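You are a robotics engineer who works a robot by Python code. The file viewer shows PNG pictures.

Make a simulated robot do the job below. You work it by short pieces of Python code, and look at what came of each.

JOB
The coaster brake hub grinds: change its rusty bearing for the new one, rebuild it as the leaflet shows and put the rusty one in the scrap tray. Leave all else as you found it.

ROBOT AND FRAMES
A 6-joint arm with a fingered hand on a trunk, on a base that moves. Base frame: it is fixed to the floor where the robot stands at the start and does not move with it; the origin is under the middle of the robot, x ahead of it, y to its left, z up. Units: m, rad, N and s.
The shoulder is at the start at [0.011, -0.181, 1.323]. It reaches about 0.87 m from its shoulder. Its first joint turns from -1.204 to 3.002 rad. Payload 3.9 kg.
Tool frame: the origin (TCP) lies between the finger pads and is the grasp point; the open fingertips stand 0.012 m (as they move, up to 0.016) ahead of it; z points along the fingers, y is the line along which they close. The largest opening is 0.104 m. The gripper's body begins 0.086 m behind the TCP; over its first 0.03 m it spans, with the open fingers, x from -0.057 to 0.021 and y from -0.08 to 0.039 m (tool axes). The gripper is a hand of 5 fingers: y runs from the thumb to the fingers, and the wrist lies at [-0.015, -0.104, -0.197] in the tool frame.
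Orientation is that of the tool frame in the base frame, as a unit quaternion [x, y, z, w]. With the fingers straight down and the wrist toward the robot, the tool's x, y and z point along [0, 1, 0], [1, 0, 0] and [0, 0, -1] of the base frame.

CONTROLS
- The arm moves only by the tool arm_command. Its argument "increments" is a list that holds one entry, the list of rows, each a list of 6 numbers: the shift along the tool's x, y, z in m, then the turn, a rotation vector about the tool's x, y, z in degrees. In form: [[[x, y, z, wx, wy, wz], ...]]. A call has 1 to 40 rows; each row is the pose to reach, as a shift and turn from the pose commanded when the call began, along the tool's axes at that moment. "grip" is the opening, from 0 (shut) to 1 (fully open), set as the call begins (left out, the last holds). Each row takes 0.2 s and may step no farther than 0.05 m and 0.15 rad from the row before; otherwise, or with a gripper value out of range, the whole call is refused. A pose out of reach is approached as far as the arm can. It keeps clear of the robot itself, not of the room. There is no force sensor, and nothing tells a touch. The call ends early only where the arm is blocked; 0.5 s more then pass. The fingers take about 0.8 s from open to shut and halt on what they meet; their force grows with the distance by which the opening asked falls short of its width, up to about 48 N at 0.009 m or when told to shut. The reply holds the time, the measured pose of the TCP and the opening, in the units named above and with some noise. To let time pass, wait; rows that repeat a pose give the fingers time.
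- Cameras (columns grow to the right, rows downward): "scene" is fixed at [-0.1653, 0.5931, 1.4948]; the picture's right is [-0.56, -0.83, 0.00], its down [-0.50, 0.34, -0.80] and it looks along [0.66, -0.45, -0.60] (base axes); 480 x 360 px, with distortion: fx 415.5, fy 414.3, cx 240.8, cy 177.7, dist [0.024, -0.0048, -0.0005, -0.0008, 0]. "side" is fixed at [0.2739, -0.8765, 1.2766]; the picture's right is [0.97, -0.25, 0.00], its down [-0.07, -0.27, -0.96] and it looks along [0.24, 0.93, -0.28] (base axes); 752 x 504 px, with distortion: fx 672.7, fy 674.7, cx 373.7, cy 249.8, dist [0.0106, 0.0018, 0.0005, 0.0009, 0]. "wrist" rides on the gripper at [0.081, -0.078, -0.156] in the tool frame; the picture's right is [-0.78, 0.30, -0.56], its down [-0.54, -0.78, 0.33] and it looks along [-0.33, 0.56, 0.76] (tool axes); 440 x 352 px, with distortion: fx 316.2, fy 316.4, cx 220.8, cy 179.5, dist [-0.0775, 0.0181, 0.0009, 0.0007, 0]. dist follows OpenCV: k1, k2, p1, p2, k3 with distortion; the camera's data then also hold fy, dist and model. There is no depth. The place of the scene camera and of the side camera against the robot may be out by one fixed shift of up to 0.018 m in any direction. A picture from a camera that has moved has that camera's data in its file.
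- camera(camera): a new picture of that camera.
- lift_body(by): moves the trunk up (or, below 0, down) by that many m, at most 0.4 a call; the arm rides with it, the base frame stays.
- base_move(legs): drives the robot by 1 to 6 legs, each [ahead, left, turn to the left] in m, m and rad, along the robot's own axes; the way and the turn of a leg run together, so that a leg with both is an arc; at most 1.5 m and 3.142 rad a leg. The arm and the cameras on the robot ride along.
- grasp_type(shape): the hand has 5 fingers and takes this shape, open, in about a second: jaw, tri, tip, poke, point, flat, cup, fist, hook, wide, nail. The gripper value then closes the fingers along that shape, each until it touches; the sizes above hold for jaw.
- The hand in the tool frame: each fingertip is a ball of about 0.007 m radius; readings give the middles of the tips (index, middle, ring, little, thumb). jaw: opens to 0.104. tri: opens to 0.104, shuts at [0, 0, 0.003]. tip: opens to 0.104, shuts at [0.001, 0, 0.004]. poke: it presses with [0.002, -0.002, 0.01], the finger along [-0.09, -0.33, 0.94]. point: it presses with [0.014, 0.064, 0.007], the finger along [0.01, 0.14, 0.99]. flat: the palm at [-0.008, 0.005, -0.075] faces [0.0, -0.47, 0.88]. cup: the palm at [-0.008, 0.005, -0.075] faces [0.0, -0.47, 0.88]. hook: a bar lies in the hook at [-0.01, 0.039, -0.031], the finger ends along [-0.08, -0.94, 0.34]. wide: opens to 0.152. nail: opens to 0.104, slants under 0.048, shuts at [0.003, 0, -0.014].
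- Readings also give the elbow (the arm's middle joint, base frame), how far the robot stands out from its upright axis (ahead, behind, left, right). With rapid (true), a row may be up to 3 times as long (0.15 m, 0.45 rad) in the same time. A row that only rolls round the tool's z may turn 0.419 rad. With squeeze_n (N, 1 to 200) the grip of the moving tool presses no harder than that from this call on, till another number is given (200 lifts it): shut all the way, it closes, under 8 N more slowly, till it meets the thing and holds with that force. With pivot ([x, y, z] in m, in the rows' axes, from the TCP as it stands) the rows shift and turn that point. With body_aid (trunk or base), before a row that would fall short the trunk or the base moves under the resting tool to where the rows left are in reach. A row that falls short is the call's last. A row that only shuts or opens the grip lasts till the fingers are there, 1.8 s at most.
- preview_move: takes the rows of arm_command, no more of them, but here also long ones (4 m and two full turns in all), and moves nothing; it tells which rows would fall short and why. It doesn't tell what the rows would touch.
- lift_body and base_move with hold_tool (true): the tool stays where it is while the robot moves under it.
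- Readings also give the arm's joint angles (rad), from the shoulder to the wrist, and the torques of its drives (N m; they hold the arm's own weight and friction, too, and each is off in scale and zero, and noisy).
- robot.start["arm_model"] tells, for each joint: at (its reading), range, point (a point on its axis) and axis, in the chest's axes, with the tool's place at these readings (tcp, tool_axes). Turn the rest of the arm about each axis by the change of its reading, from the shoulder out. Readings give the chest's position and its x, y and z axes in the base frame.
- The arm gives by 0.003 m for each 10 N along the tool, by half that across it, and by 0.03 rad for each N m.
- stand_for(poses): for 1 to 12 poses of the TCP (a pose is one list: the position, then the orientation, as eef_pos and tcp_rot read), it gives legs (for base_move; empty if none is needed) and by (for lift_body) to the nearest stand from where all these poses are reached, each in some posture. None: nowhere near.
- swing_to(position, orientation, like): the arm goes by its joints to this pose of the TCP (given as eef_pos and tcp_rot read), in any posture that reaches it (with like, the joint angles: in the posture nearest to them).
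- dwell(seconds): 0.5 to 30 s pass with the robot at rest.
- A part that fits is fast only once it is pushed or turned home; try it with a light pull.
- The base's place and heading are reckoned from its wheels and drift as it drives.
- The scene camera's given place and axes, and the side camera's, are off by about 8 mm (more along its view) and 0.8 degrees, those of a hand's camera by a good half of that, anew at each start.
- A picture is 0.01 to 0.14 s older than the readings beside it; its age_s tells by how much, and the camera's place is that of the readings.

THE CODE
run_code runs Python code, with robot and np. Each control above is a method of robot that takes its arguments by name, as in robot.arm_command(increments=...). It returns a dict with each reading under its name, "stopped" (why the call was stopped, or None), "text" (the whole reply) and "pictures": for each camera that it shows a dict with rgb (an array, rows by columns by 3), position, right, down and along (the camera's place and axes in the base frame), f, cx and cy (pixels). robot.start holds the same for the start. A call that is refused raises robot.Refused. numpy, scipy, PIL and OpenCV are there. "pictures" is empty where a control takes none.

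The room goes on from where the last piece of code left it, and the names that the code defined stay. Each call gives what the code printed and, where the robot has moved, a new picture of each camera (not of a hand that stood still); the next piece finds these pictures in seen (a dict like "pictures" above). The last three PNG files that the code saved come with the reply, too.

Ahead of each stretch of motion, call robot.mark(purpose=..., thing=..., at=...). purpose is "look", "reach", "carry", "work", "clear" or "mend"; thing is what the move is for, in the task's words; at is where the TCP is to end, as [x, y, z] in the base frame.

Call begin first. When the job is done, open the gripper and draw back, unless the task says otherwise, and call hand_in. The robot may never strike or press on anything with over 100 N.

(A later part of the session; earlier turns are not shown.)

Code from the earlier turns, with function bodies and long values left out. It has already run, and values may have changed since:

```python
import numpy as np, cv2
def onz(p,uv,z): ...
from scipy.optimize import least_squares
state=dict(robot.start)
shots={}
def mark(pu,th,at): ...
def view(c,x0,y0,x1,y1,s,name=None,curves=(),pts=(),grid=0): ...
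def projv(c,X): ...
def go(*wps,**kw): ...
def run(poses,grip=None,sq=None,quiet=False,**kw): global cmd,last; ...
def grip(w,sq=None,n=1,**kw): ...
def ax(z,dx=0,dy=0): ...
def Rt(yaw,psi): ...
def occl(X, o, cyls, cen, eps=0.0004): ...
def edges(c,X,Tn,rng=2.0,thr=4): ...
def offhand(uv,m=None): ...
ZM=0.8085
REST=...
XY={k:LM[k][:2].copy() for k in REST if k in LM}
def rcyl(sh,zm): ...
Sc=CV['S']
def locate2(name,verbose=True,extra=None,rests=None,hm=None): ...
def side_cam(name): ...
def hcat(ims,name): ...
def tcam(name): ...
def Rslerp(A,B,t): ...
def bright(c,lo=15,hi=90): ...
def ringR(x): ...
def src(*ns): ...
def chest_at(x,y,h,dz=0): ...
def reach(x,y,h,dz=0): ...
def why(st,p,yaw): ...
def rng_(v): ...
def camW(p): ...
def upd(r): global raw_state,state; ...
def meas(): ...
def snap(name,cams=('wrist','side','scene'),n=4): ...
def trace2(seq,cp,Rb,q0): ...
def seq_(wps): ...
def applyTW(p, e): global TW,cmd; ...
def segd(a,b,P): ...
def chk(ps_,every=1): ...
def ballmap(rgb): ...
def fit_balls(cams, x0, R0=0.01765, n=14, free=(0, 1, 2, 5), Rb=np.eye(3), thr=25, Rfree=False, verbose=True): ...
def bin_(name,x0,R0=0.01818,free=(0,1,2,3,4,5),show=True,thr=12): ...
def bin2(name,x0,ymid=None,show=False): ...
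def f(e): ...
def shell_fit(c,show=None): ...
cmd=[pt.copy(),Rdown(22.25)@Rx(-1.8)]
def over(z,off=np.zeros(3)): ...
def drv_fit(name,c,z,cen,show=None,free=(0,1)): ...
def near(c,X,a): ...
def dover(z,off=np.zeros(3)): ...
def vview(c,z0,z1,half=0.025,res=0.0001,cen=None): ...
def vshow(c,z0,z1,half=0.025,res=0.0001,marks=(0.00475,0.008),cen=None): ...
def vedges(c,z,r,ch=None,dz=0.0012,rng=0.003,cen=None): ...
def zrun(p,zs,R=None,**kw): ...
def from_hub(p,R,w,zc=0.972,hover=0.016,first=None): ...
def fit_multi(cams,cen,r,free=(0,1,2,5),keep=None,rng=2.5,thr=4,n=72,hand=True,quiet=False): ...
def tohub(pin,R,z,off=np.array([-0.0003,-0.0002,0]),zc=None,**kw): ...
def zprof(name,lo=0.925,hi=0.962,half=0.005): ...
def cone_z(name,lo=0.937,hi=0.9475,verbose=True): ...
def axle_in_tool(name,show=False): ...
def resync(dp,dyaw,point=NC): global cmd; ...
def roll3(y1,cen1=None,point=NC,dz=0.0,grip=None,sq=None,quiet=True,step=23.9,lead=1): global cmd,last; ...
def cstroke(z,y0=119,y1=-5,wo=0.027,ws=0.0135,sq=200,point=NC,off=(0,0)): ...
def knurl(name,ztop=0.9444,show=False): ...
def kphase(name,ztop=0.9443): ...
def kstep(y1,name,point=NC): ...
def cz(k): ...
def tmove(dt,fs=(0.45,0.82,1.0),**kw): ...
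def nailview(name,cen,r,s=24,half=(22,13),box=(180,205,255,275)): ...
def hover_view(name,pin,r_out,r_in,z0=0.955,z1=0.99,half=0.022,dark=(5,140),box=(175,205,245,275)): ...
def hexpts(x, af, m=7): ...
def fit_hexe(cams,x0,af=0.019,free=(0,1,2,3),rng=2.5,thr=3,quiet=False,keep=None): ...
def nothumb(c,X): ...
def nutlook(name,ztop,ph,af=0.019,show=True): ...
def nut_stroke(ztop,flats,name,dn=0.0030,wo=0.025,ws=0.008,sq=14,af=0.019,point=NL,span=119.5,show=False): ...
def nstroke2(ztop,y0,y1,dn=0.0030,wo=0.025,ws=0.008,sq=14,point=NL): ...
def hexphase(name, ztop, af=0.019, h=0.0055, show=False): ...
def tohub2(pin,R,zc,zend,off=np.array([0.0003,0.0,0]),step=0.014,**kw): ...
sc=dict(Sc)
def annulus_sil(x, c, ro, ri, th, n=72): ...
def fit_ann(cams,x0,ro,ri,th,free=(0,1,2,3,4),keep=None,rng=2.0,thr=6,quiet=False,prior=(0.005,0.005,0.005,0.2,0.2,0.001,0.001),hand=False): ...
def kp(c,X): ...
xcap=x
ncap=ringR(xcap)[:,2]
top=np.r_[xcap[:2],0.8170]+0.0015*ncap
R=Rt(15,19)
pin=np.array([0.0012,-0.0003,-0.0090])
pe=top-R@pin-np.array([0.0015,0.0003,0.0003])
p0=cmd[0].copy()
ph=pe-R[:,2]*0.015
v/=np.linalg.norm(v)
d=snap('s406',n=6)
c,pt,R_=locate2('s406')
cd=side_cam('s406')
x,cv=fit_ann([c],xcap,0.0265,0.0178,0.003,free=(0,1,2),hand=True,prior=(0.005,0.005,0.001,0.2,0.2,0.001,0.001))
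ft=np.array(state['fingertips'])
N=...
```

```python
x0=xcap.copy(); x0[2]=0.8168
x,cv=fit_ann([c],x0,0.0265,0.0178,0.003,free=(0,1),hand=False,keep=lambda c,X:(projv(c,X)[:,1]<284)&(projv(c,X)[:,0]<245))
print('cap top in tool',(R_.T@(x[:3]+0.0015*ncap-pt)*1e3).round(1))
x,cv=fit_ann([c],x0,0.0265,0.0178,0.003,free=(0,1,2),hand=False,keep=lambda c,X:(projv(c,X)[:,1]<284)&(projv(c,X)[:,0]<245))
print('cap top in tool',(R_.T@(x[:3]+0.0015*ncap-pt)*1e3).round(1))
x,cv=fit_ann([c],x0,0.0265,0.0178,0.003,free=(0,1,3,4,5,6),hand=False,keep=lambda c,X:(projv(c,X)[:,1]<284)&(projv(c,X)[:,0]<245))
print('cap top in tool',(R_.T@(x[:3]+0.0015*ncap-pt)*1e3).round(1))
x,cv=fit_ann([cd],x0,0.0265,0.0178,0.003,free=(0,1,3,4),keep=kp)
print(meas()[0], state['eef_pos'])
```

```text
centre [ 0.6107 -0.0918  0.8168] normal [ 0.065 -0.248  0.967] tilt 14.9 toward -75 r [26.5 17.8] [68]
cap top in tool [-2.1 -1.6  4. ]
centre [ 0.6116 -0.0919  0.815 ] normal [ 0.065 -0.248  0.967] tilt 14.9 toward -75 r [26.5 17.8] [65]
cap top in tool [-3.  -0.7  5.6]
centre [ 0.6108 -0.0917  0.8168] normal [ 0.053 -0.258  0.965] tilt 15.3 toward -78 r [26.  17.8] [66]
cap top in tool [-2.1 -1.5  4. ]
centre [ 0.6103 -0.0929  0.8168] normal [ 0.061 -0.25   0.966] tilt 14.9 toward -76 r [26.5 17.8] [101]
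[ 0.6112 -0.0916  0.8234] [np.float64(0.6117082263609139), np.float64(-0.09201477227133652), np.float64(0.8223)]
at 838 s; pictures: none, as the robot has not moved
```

```python
tmove([-0.0028,-0.0006,0.0135])
def capview(name,x0):
    d=snap(name,n=6); c,pt,R_=locate2(name); cd=side_cam(name)
    x,cv=fit_ann([c],x0,0.0264,0.0178,0.003,free=(0,1),hand=False,keep=lambda c,X:(projv(c,X)[:,1]<272)&(projv(c,X)[:,0]<248))
    print('cap top in tool',(R_.T@(x[:3]+0.0015*ringR(x)[:,2]-pt)*1e3).round(1))
    ft=np.array(state['fingertips']); N=np.array([pt+R_@(ft[i]+[dx+0.0008,sg*dy,0.0078]) for i,sg in ((0,1),(4,-1)) for dx in np.linspace(-0.004,0.004,5) for dy in (-0.0043,0.003)])
    u=projv(cd,x[:3]).round().astype(int)
    hcat([view(bright(c,5,200),160,175,280,300,6,curves=[(cv[0],(255,0,0))]),view(cd,u[0]-38,u[1]-32,u[0]+38,u[1]+28,12,curves=[(N,(0,255,255))])],'a.png'); return c,pt,R_,x
c,pt,R_,x=capview('s407',x0)
```

```text
t838.6 [ 0.6113 -0.0933  0.8099] yaw 15.1 err [2.1 0.5 0.2] [-0.01 -0.29  0.14] w55.0 I [-0.6 34.  -9.2] T [ -0.8 -35.2  -9.6] 
s407 true [ 0.6117 -0.0912  0.8099] yaw 15.18 -cmd [2.6 2.7 0.2] sd [0.18 0.15 0.43] 0 1
centre [ 0.6108 -0.0919  0.8168] normal [ 0.065 -0.248  0.967] tilt 14.9 toward -75 r [26.4 17.8] [63]
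cap top in tool [ 1.9 -1.1 -8.1]
at 839 s; pictures: scene, wrist, side, a.png
```

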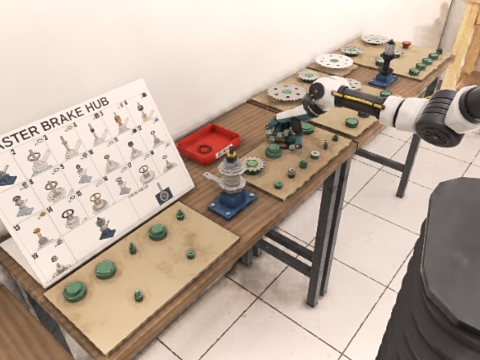

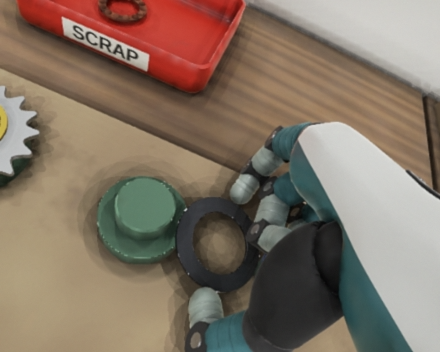

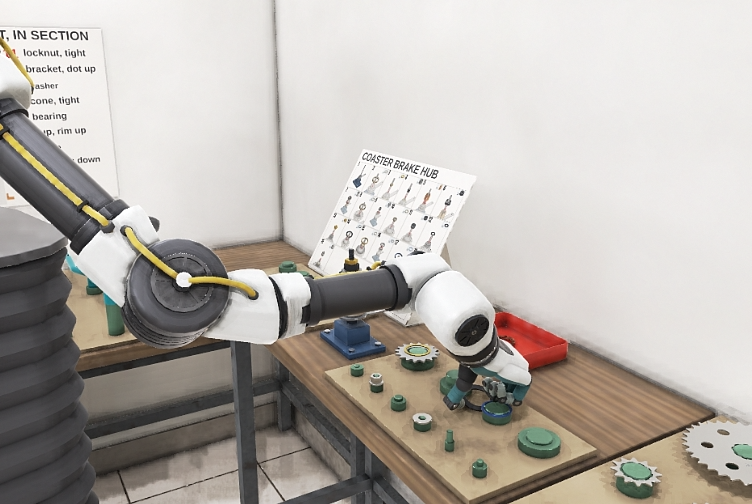

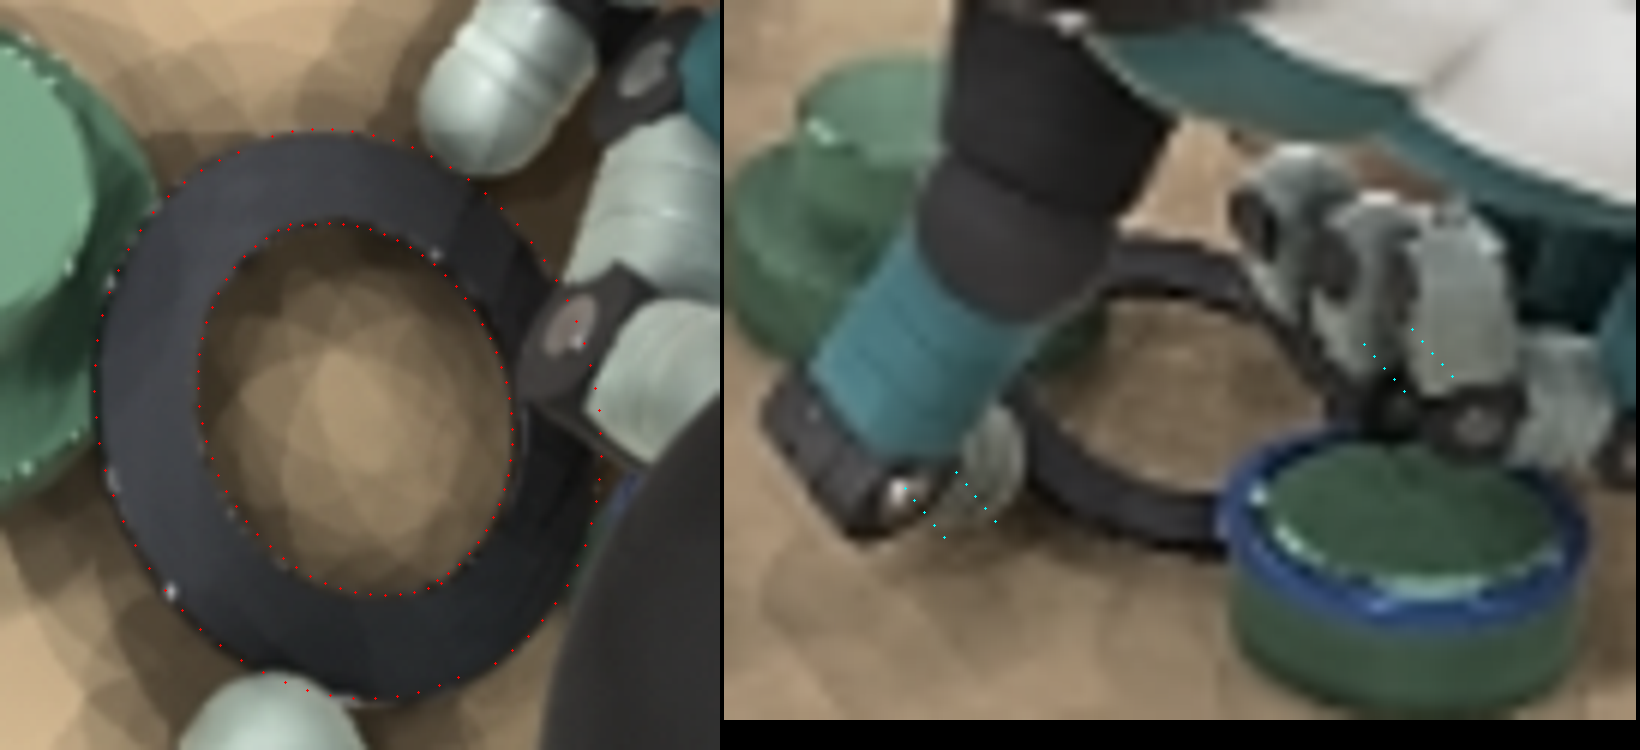

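```python
p=cmd[0]+cmd[1]@np.array([0.0004,-0.0004,0.0013])
run([(p,cmd[1])],quiet=True); grip(0.040,8)
c,pt,R_,x=capview('s408',x)
```

```text
t840.3 [ 0.6101 -0.0919  0.8083] yaw 15.2 err [ 1.6  1.3 -0.3] [-0.15 -0.21  0.2 ] w40.0 I [  2.3  26.5 -13.2] T [  1.1 -27.2 -14.4] 
s408 true [ 0.6102 -0.0906  0.8087] yaw 15.22 -cmd [1.7 2.6 0. ] sd [0.28 0.19 0.66] 0 1
centre [ 0.6102 -0.0922  0.8168] normal [ 0.065 -0.248  0.967] tilt 14.9 toward -75 r [26.4 17.8] [17]
cap top in tool [ 1.3 -0.4 -9.7]
at 840 s; pictures: scene, wrist, side, a.png
```

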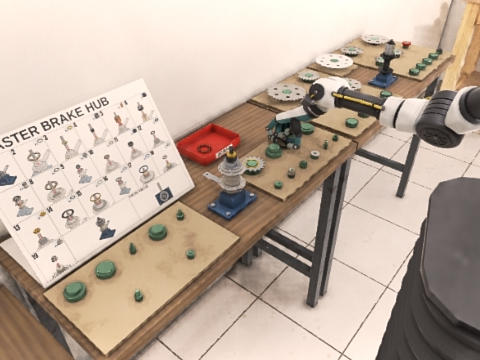

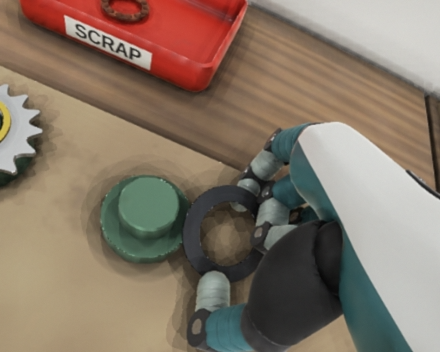

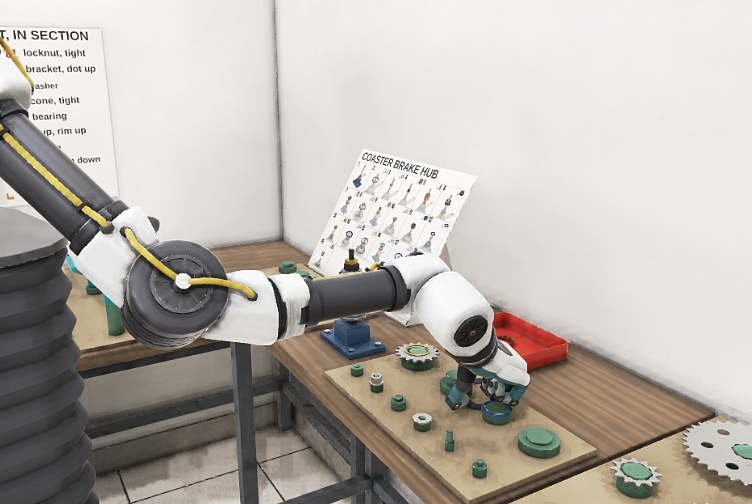

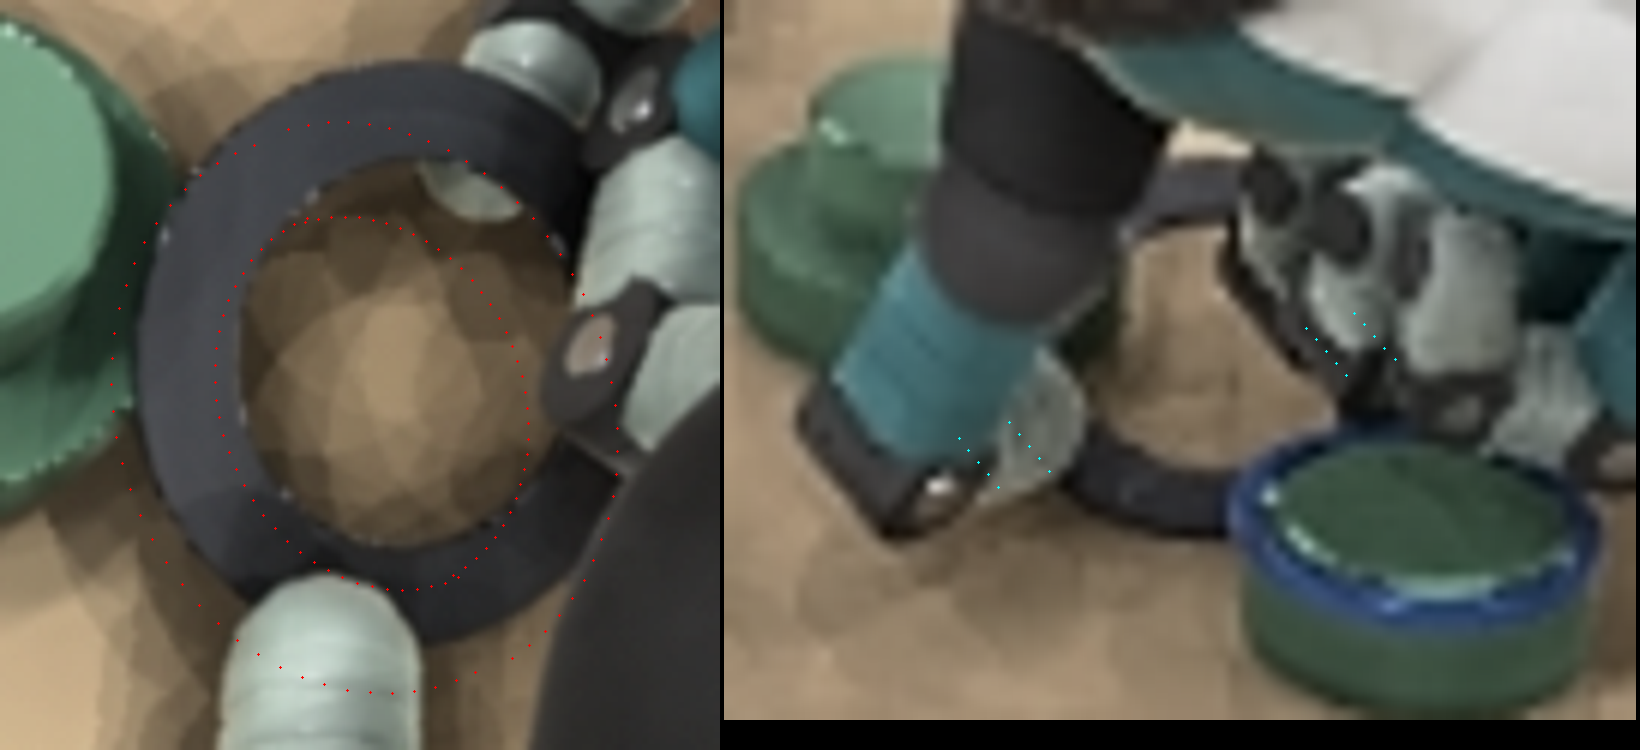

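```python
for k,v in shots.items():
    t=v['state']['time_s']
    if 490<t<517: print(k,round(t,1),v['cmd'][0],[x for x in v if x in('wrist','side','scene')])
names=[k for k,v in shots.items() if 504<v['state']['time_s']<514]
ims=[]
for k in names+['s403']:
    c=tcam(k); ims.append(view(bright(c,5,170),165,175,275,300,3))
hcat(ims,'a.png')
ims=[]
for k in names+['s403']:
    cd=side_cam(k); u=projv(cd,shots[k]['cmd'][0]+[0,0,0.008]).round().astype(int); ims.append(view(cd,u[0]-36,u[1]-25,u[0]+36,u[1]+20,5))
hcat(ims,'b.png'); print(names)
```

```text
s126 491.8 [0.4908 0.1613 0.9365] ['wrist', 'side']
s127 493.1 [0.4899 0.1602 0.9183] ['wrist', 'side']
s128 494.2 [0.4899 0.1602 0.9173] ['wrist', 'side']
s129 495.3 [0.4899 0.1602 0.9363] ['wrist', 'side']
s130 498.4 [0.5696 0.0437 0.836 ] ['wrist', 'side']
s131 499.2 [0.5693 0.0442 0.8248] ['wrist', 'side']
s132 503.5 [0.49   0.1627 0.9319] ['wrist', 'side']
s133 505.9 [0.4896 0.1627 0.916 ] ['wrist', 'side']
s134 507.3 [0.4896 0.1627 0.936 ] ['wrist', 'side']
s135 511.9 [ 0.6379 -0.2159  0.829 ] ['wrist', 'side']
s136 512.9 [ 0.6379 -0.2169  0.817 ] ['wrist', 'side']
s137 512.9 [ 0.6379 -0.2169  0.817 ] ['side', 'scene']
Traceback (most recent call last):
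  File "code365", line 7, in <module>
    c=tcam(k); ims.append(view(bright(c,5,170),165,175,275,300,3))
  File "code70", line 15, in tcam
    def tcam(name): c=fixcam(toolcam,xb[:6]); c['rgb']=shots[name]['wrist']['rgb']; return c
                                                       ~~~~~~~~~~~^^^^^^^^^
KeyError: 'wrist'
at 840 s; pictures: none, as the robot has not moved
```

```python
names=['s133','s134','s135','s403']
ims=[]
for k in names:
    c=tcam(k); ims.append(view(bright(c,5,170),168,178,272,298,4))
hcat(ims,'a.png')
ims=[]
for k in names:
    cd=side_cam(k); u=projv(cd,shots[k]['cmd'][0]+[0,0,0.008]).round().astype(int); ims.append(view(cd,u[0]-34,u[1]-22,u[0]+30,u[1]+20,7))
hcat(ims,'b.png')
for k in names[1:]:
    c=tcam(k); 
    x0=np.array([0.001,0,-0.006,0,0.0]); 
    x,cv=fit_ann([c],x0,0.0264,0.0178,0.003,keep=lambda c,X:(projv(c,X)[:,1]<272)&(projv(c,X)[:,0]<248)&~((projv(c,X)[:,1]<207)&(projv(c,X)[:,0]>232)))
```

```text
centre [ 0.0019 -0.0002 -0.0077] normal [-0.178 -0.034  0.984] tilt 10.4 toward -169 r [26.4 17.8] [74]
centre [ 0.0024 -0.0005 -0.0073] normal [-0.062 -0.01   0.998] tilt 3.6 toward -170 r [26.4 17.8] [54]
centre [ 0.0005  0.0013 -0.0057] normal [-0.122  0.009  0.993] tilt 7.0 toward 176 r [26.4 17.8] [69]
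at 840 s; pictures: a.png, b.png
```

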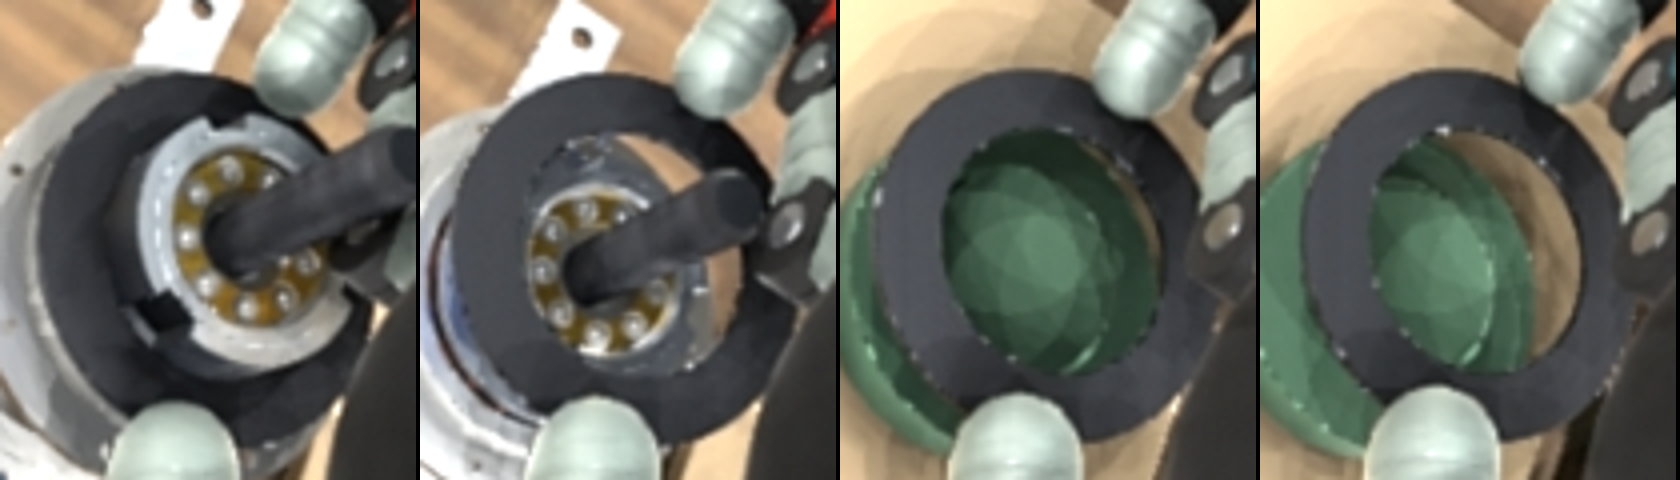

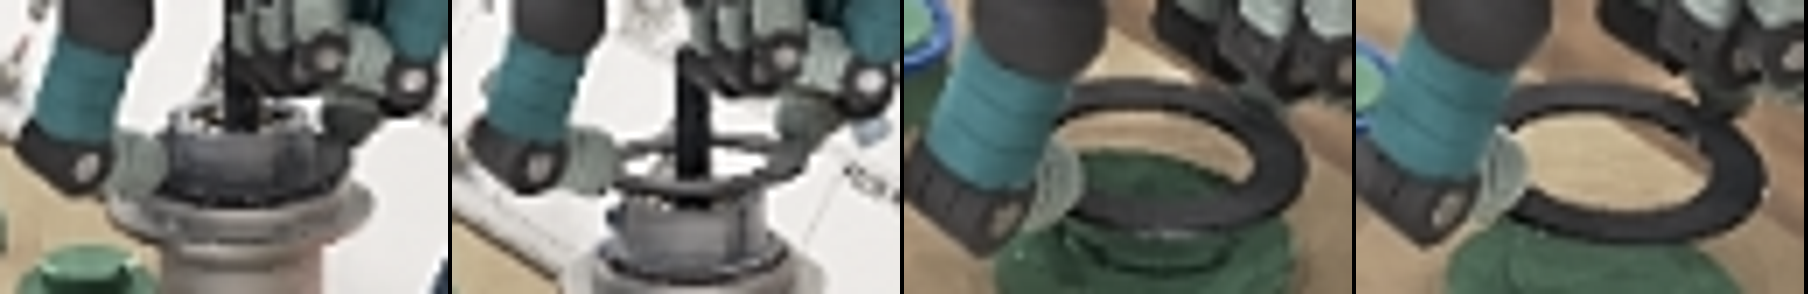

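```python
grip(0.057,200,n=2)
run([(cmd[0]-cmd[1][:,2]*0.005,cmd[1]),(cmd[0]-cmd[1][:,2]*0.010,cmd[1])])
d=snap('s409',n=6); c,pt,R_=locate2('s409'); cd=side_cam('s409')
hcat([view(bright(c,5,200),150,175,280,305,6,grid=10),view(cd,440,360,520,425,11)],'a.png')
```

```text
t841.5 [ 0.6115 -0.0917  0.8116] yaw 15.2 err [2.9 1.5 2.9] [-0.12 -0.31  0.22] w57.0 I [ 0.  36.4 -6.8] T [ -0.5 -36.3  -7.8] 
t842.5 [ 0.6081 -0.0928  0.8188] yaw 15.2 err [-1.3  3.5  0.7] [ 0.04 -0.22  0.22] w57.2 I [ 0.  36.4 -6.8] T [ -0.1 -37.   -7.1] 
s409 true [ 0.6106 -0.0929  0.8184] yaw 15.23 -cmd [1.1 3.4 0.2] sd [0.22 0.16 0.55] 0 1
at 842 s; pictures: scene, wrist, side, a.png
```

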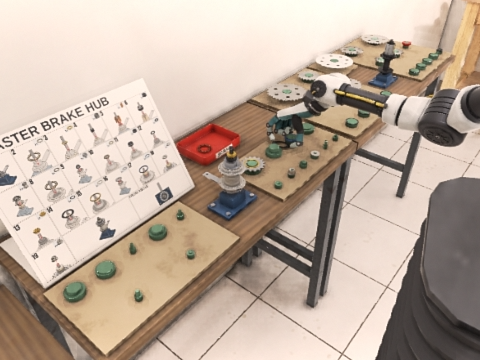

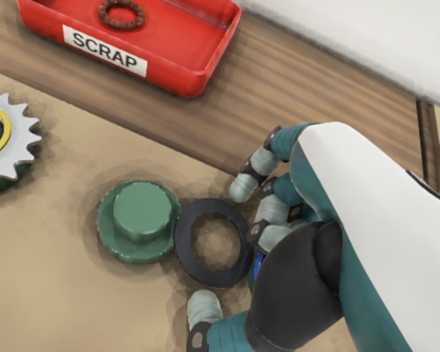

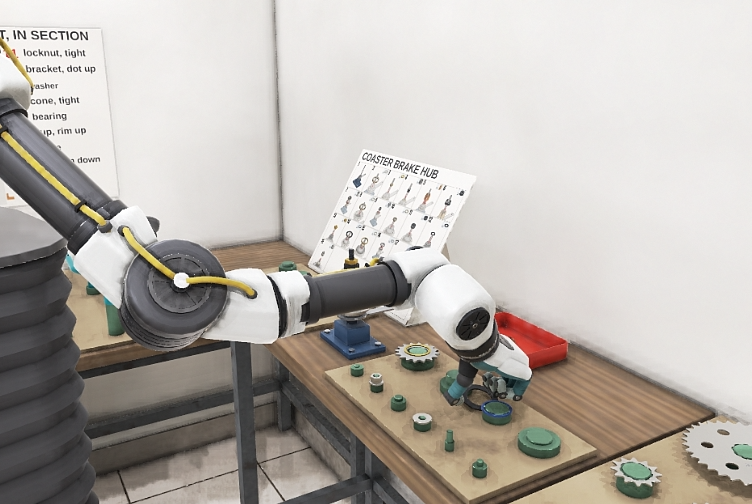

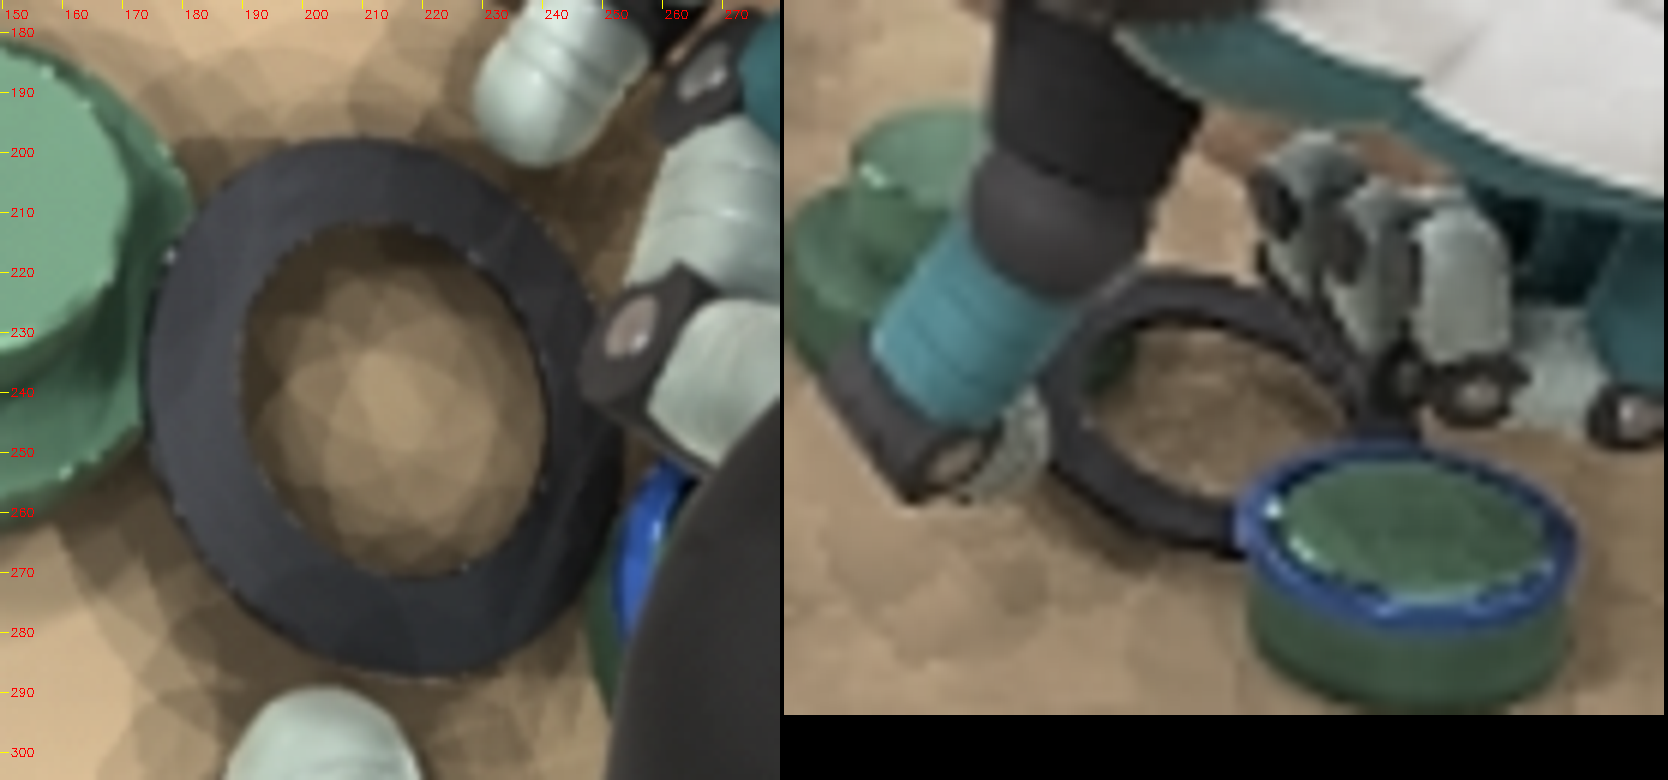

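```python
grip(0.050,200)
d=snap('s410',n=8); c,pt,R_=locate2('s410'); cd=side_cam('s410'); sc=dict(Sc); sc['rgb']=d['scene']['rgb']
x0=xcap.copy(); x0[0]+=0.003; x0[2]=0.8168
kw=lambda c,X:((projv(c,X)[:,0]<244)&(projv(c,X)[:,1]<280)) if c['rgb'].shape[1]==440 else kp(c,X)*(projv(c,X)[:,0]>466)*(projv(c,X)[:,0]<484)
x,cv=fit_ann([c],x0,0.0264,0.0178,0.003,free=(0,1,3,4),keep=kw,rng=3)
print('cap top in tool',(R_.T@(x[:3]+0.0015*ringR(x)[:,2]-pt)*1e3).round(1))
x,cv=fit_ann([c,cd],x,0.0264,0.0178,0.003,keep=kw)
print('cap top in tool',(R_.T@(x[:3]+0.0015*ringR(x)[:,2]-pt)*1e3).round(1), 'normal in tool',(R_.T@ringR(x)[:,2]).round(3))
hcat([view(bright(c,5,200),150,175,280,305,6,curves=[(cv[0],(255,0,0))]),view(cd,440,360,520,425,11,curves=[(cv[1],(255,0,0))])],'a.png'); xc2=x
```

```text
t843.6 [ 0.6084 -0.0929  0.8189] yaw 15.2 err [-1.1  3.5  0.8] [ 0.04 -0.24  0.22] w50.4 I [  1.3  31.3 -11.9] T [  1.6 -33.3 -12.5] 
s410 true [ 0.6108 -0.0931  0.8187] yaw 15.22 -cmd [1.4 3.2 0.6] sd [0.19 0.16 0.43] 0 1
centre [ 0.6126 -0.0915  0.8168] normal [ 0.076 -0.213  0.974] tilt 13.1 toward -70 r [26.4 17.8] [62]
cap top in tool [0.5 2.2 0.6]
centre [ 0.6126 -0.0916  0.8166] normal [ 0.059 -0.23   0.972] tilt 13.7 toward -76 r [26.4 17.8] [61, 65]
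cap top in tool [0.4 2.1 0.8] normal in tool [ 0.091  0.001 -0.996]
at 844 s; pictures: scene, wrist, side, a.png
```

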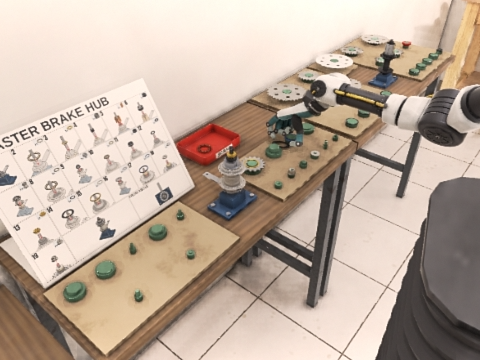

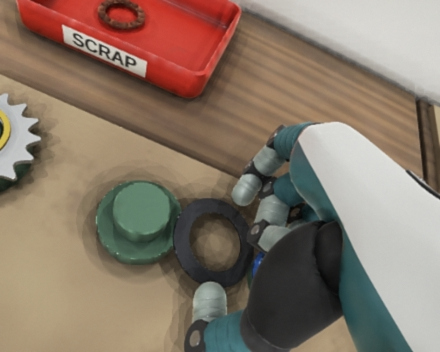

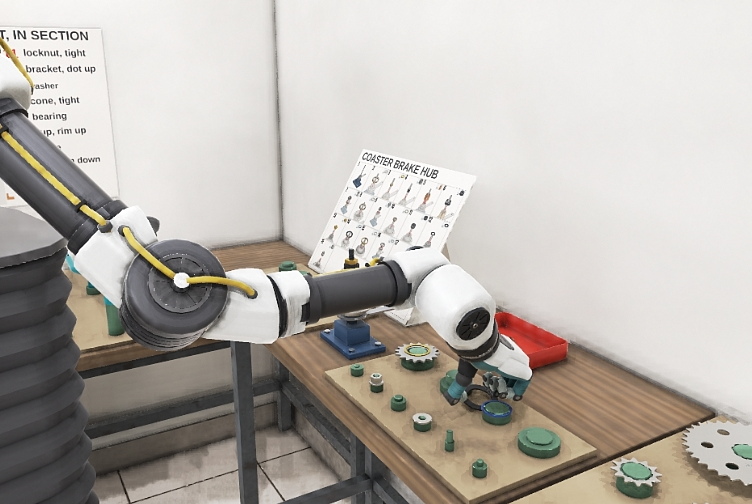

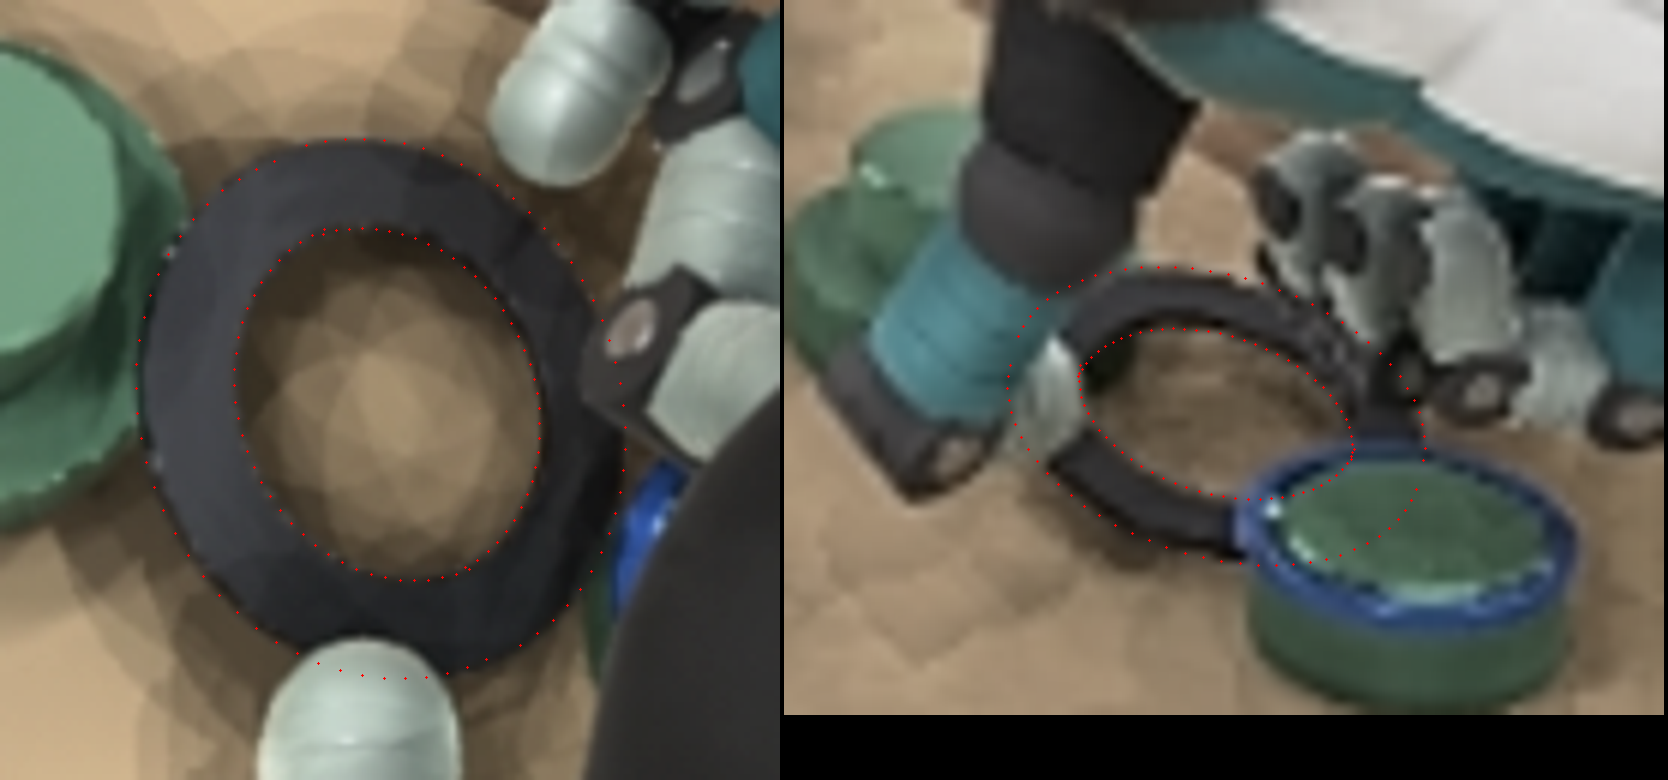

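```python
tmove([0.0,0.0018,0.0091],fs=(0.2,0.5,0.8,1.0))
c,pt,R_,x=capview('s411',xc2)
```

```text
t844.9 [ 0.6118 -0.0913  0.8093] yaw 15.2 err [ 1.4  1.7 -0.2] [-0.08 -0.26  0.25] w50.1 I [  1.3  31.3 -11.9] T [  1.6 -33.3 -12.5] 
s411 true [ 0.6122 -0.0904  0.8102] yaw 15.23 -cmd [1.8 2.6 0.7] sd [0.24 0.2  0.61] 0 1
centre [ 0.6126 -0.0918  0.8166] normal [ 0.059 -0.23   0.972] tilt 13.7 toward -76 r [26.4 17.8] [57]
cap top in tool [ 0.8  0.  -8. ]
at 845 s; pictures: scene, wrist, side, a.png
```

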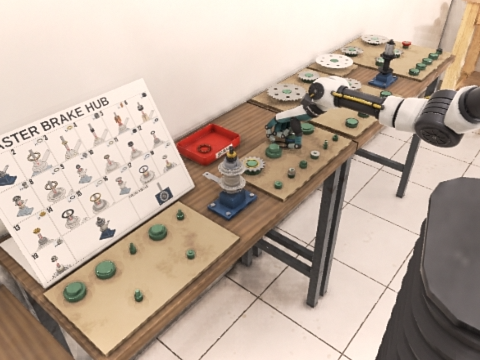

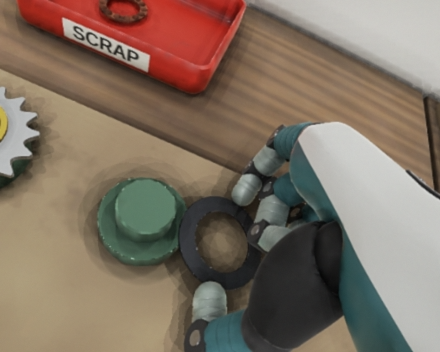

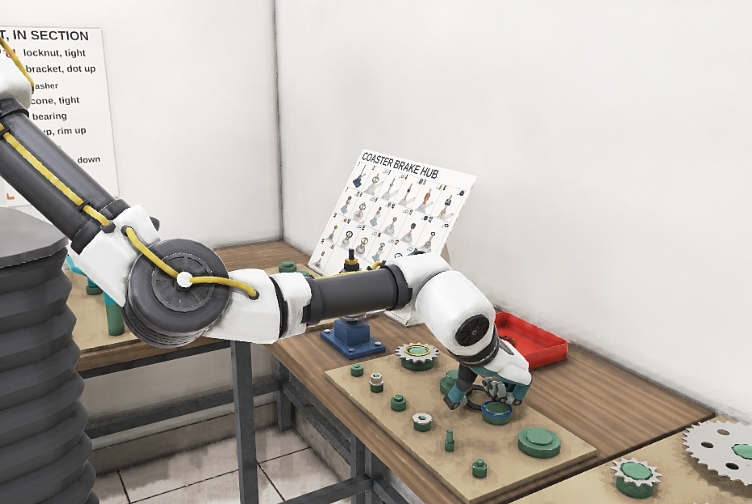

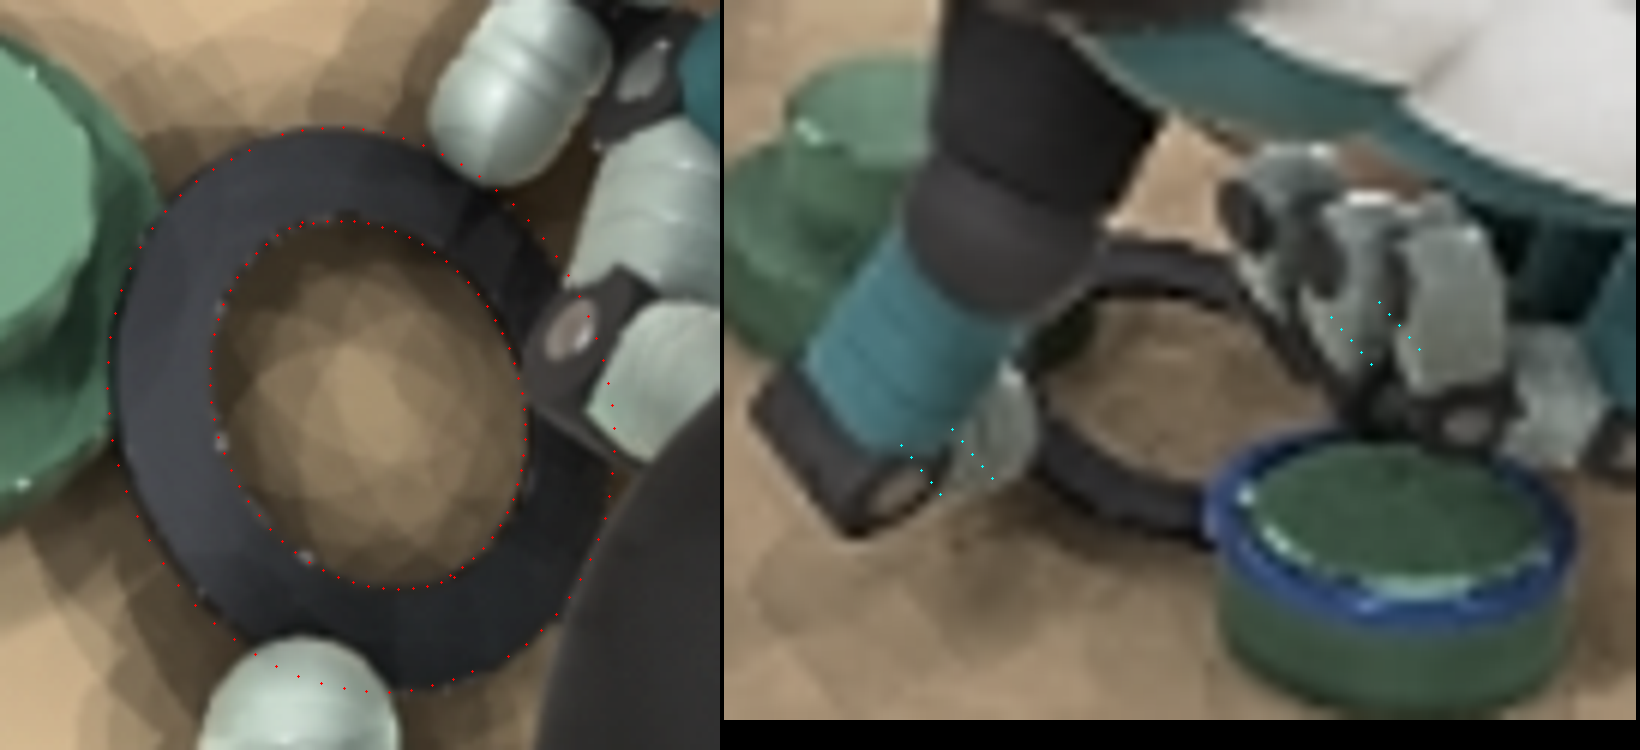

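```python
p=cmd[0]+cmd[1]@np.array([0.0,0.0003,0.0004])
run([(p,cmd[1])],grip=0.042,sq=8); 
c,pt,R_,x=capview('s412',xc2)
kh=lambda c,X:(projv(c,X)[:,1]<272)&(projv(c,X)[:,0]<248)&~((projv(c,X)[:,1]<207)&(projv(c,X)[:,0]>232))
x,cv=fit_ann([tcam('s412')],np.array([0.001,0,-0.007,0,-0.08]),0.0264,0.0178,0.003,keep=kh)
```

```text
t846.1 [ 0.6121 -0.0914  0.8098] yaw 15.2 err [1.5 1.4 0.6] [-0.09 -0.31  0.25] w49.1 I [  0.8  31.1 -13.1] T [  0.9 -30.5 -14.2] 
s412 true [ 0.613  -0.0901  0.8095] yaw 15.24 -cmd [2.4 2.7 0.4] sd [0.17 0.12 0.36] 0 1
centre [ 0.6129 -0.091   0.8166] normal [ 0.059 -0.23   0.972] tilt 13.7 toward -76 r [26.4 17.8] [63]
cap top in tool [ 1.6 -0.3 -8.4]
centre [ 0.0012  0.     -0.0063] normal [-0.099  0.003  0.995] tilt 5.7 toward 179 r [26.4 17.8] [62]
at 846 s; pictures: scene, wrist, side, a.png
```

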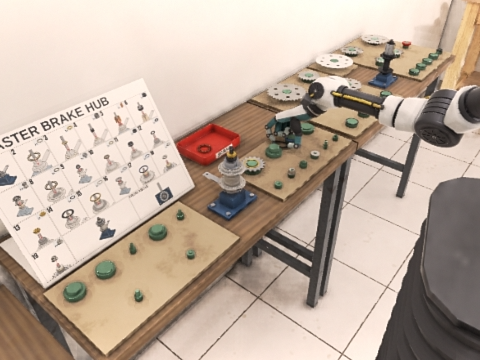

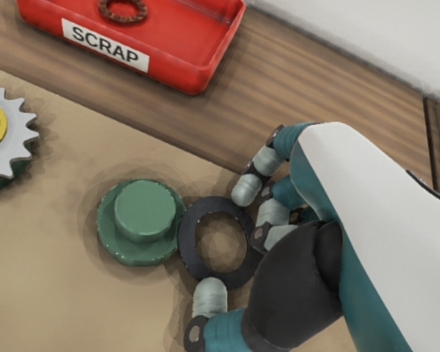

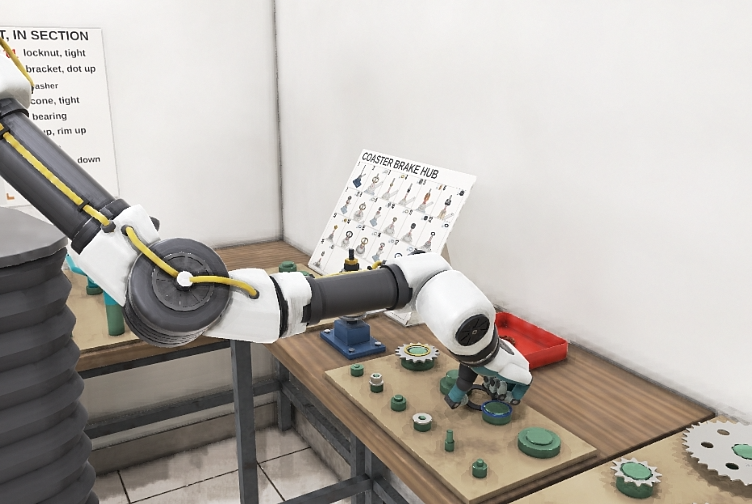

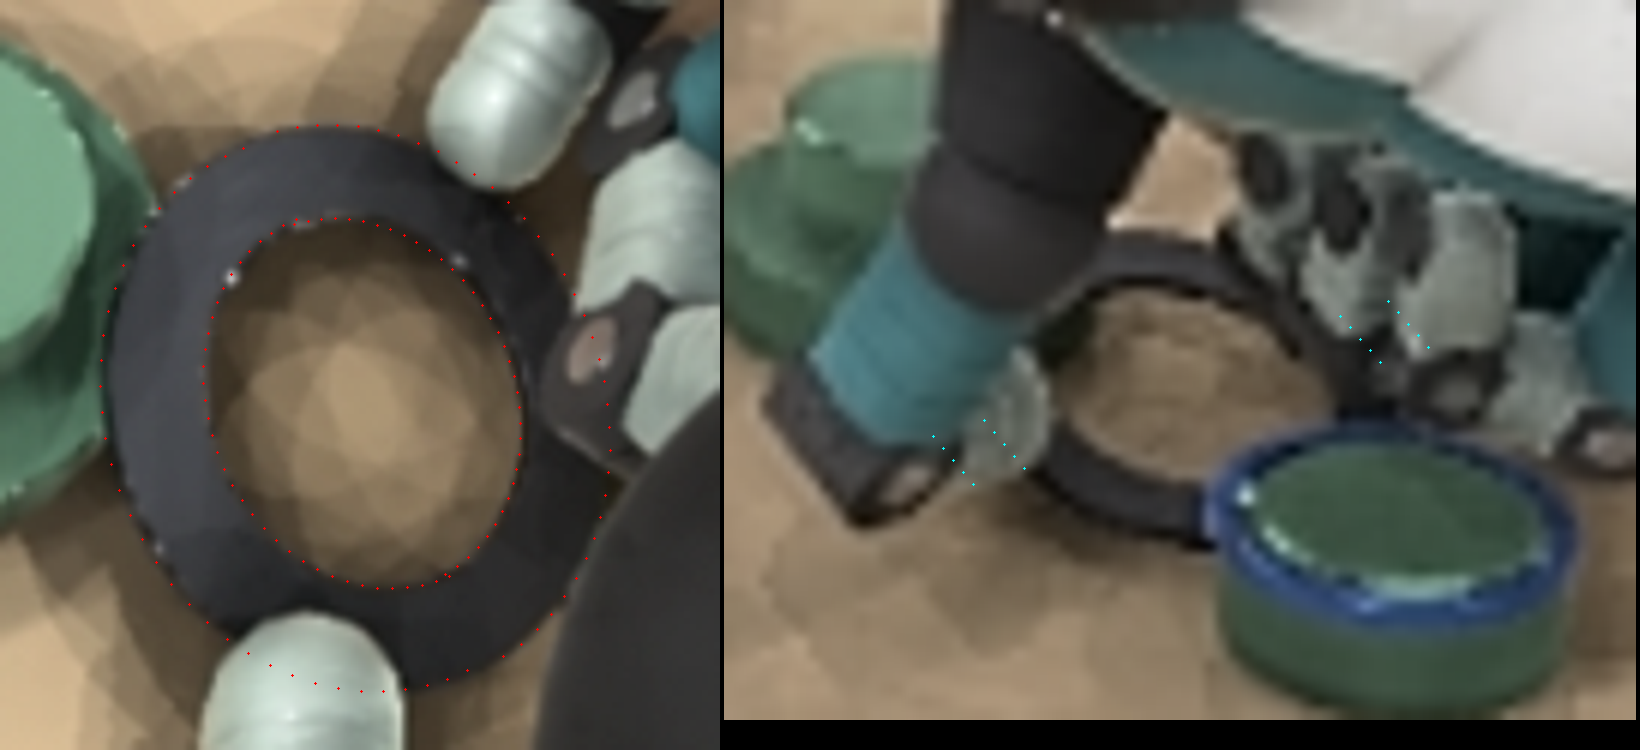

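```python
mark('carry','dust cap',ax(0.917))
p=cmd[0].copy(); R0=cmd[1].copy(); R1=Rt(16,14)
run([(p+[0,0,0.002],R0),(p+[0,0,0.005],R0),(p+[0,0,0.010],R0),(p+[0,0,0.017],Rslerp(R0,R1,0.4)),(p+[0,0,0.026],R1)])
def inhand(name,ro=0.0264,ri=0.0178,th=0.003,x0=(0.001,0,-0.007,0,-0.08),keep=None,box=(165,175,275,295),ss=12,half=(36,26)):
    d=snap(name,n=6); c=tcam(name); cd=side_cam(name)
    x,cv=fit_ann([c],np.array(x0,float),ro,ri,th,keep=keep or kh)
    u=projv(cd,meas()[0]+[0,0,0.008]).round().astype(int)
    hcat([view(bright(c,5,190),*box,6,curves=[(cv[0],(255,0,0))]),view(cd,u[0]-half[0],u[1]-half[1],u[0]+half[0],u[1]+half[1],ss)],'a.png'); return x
x=inhand('s413')
```

```text
t847.8 [ 0.6115 -0.092   0.8343] yaw 15.9 err [ 0.9  0.8 -0.8] [-0.03 -0.05 -0.12] w48.9 I [  0.8  31.1 -13.1] T [  0.9 -30.5 -14.2] 
centre [ 0.0017 -0.0005 -0.0069] normal [-0.13   0.017  0.991] tilt 7.6 toward 173 r [26.4 17.8] [89]
at 848 s; pictures: scene, wrist, side, a.png
```

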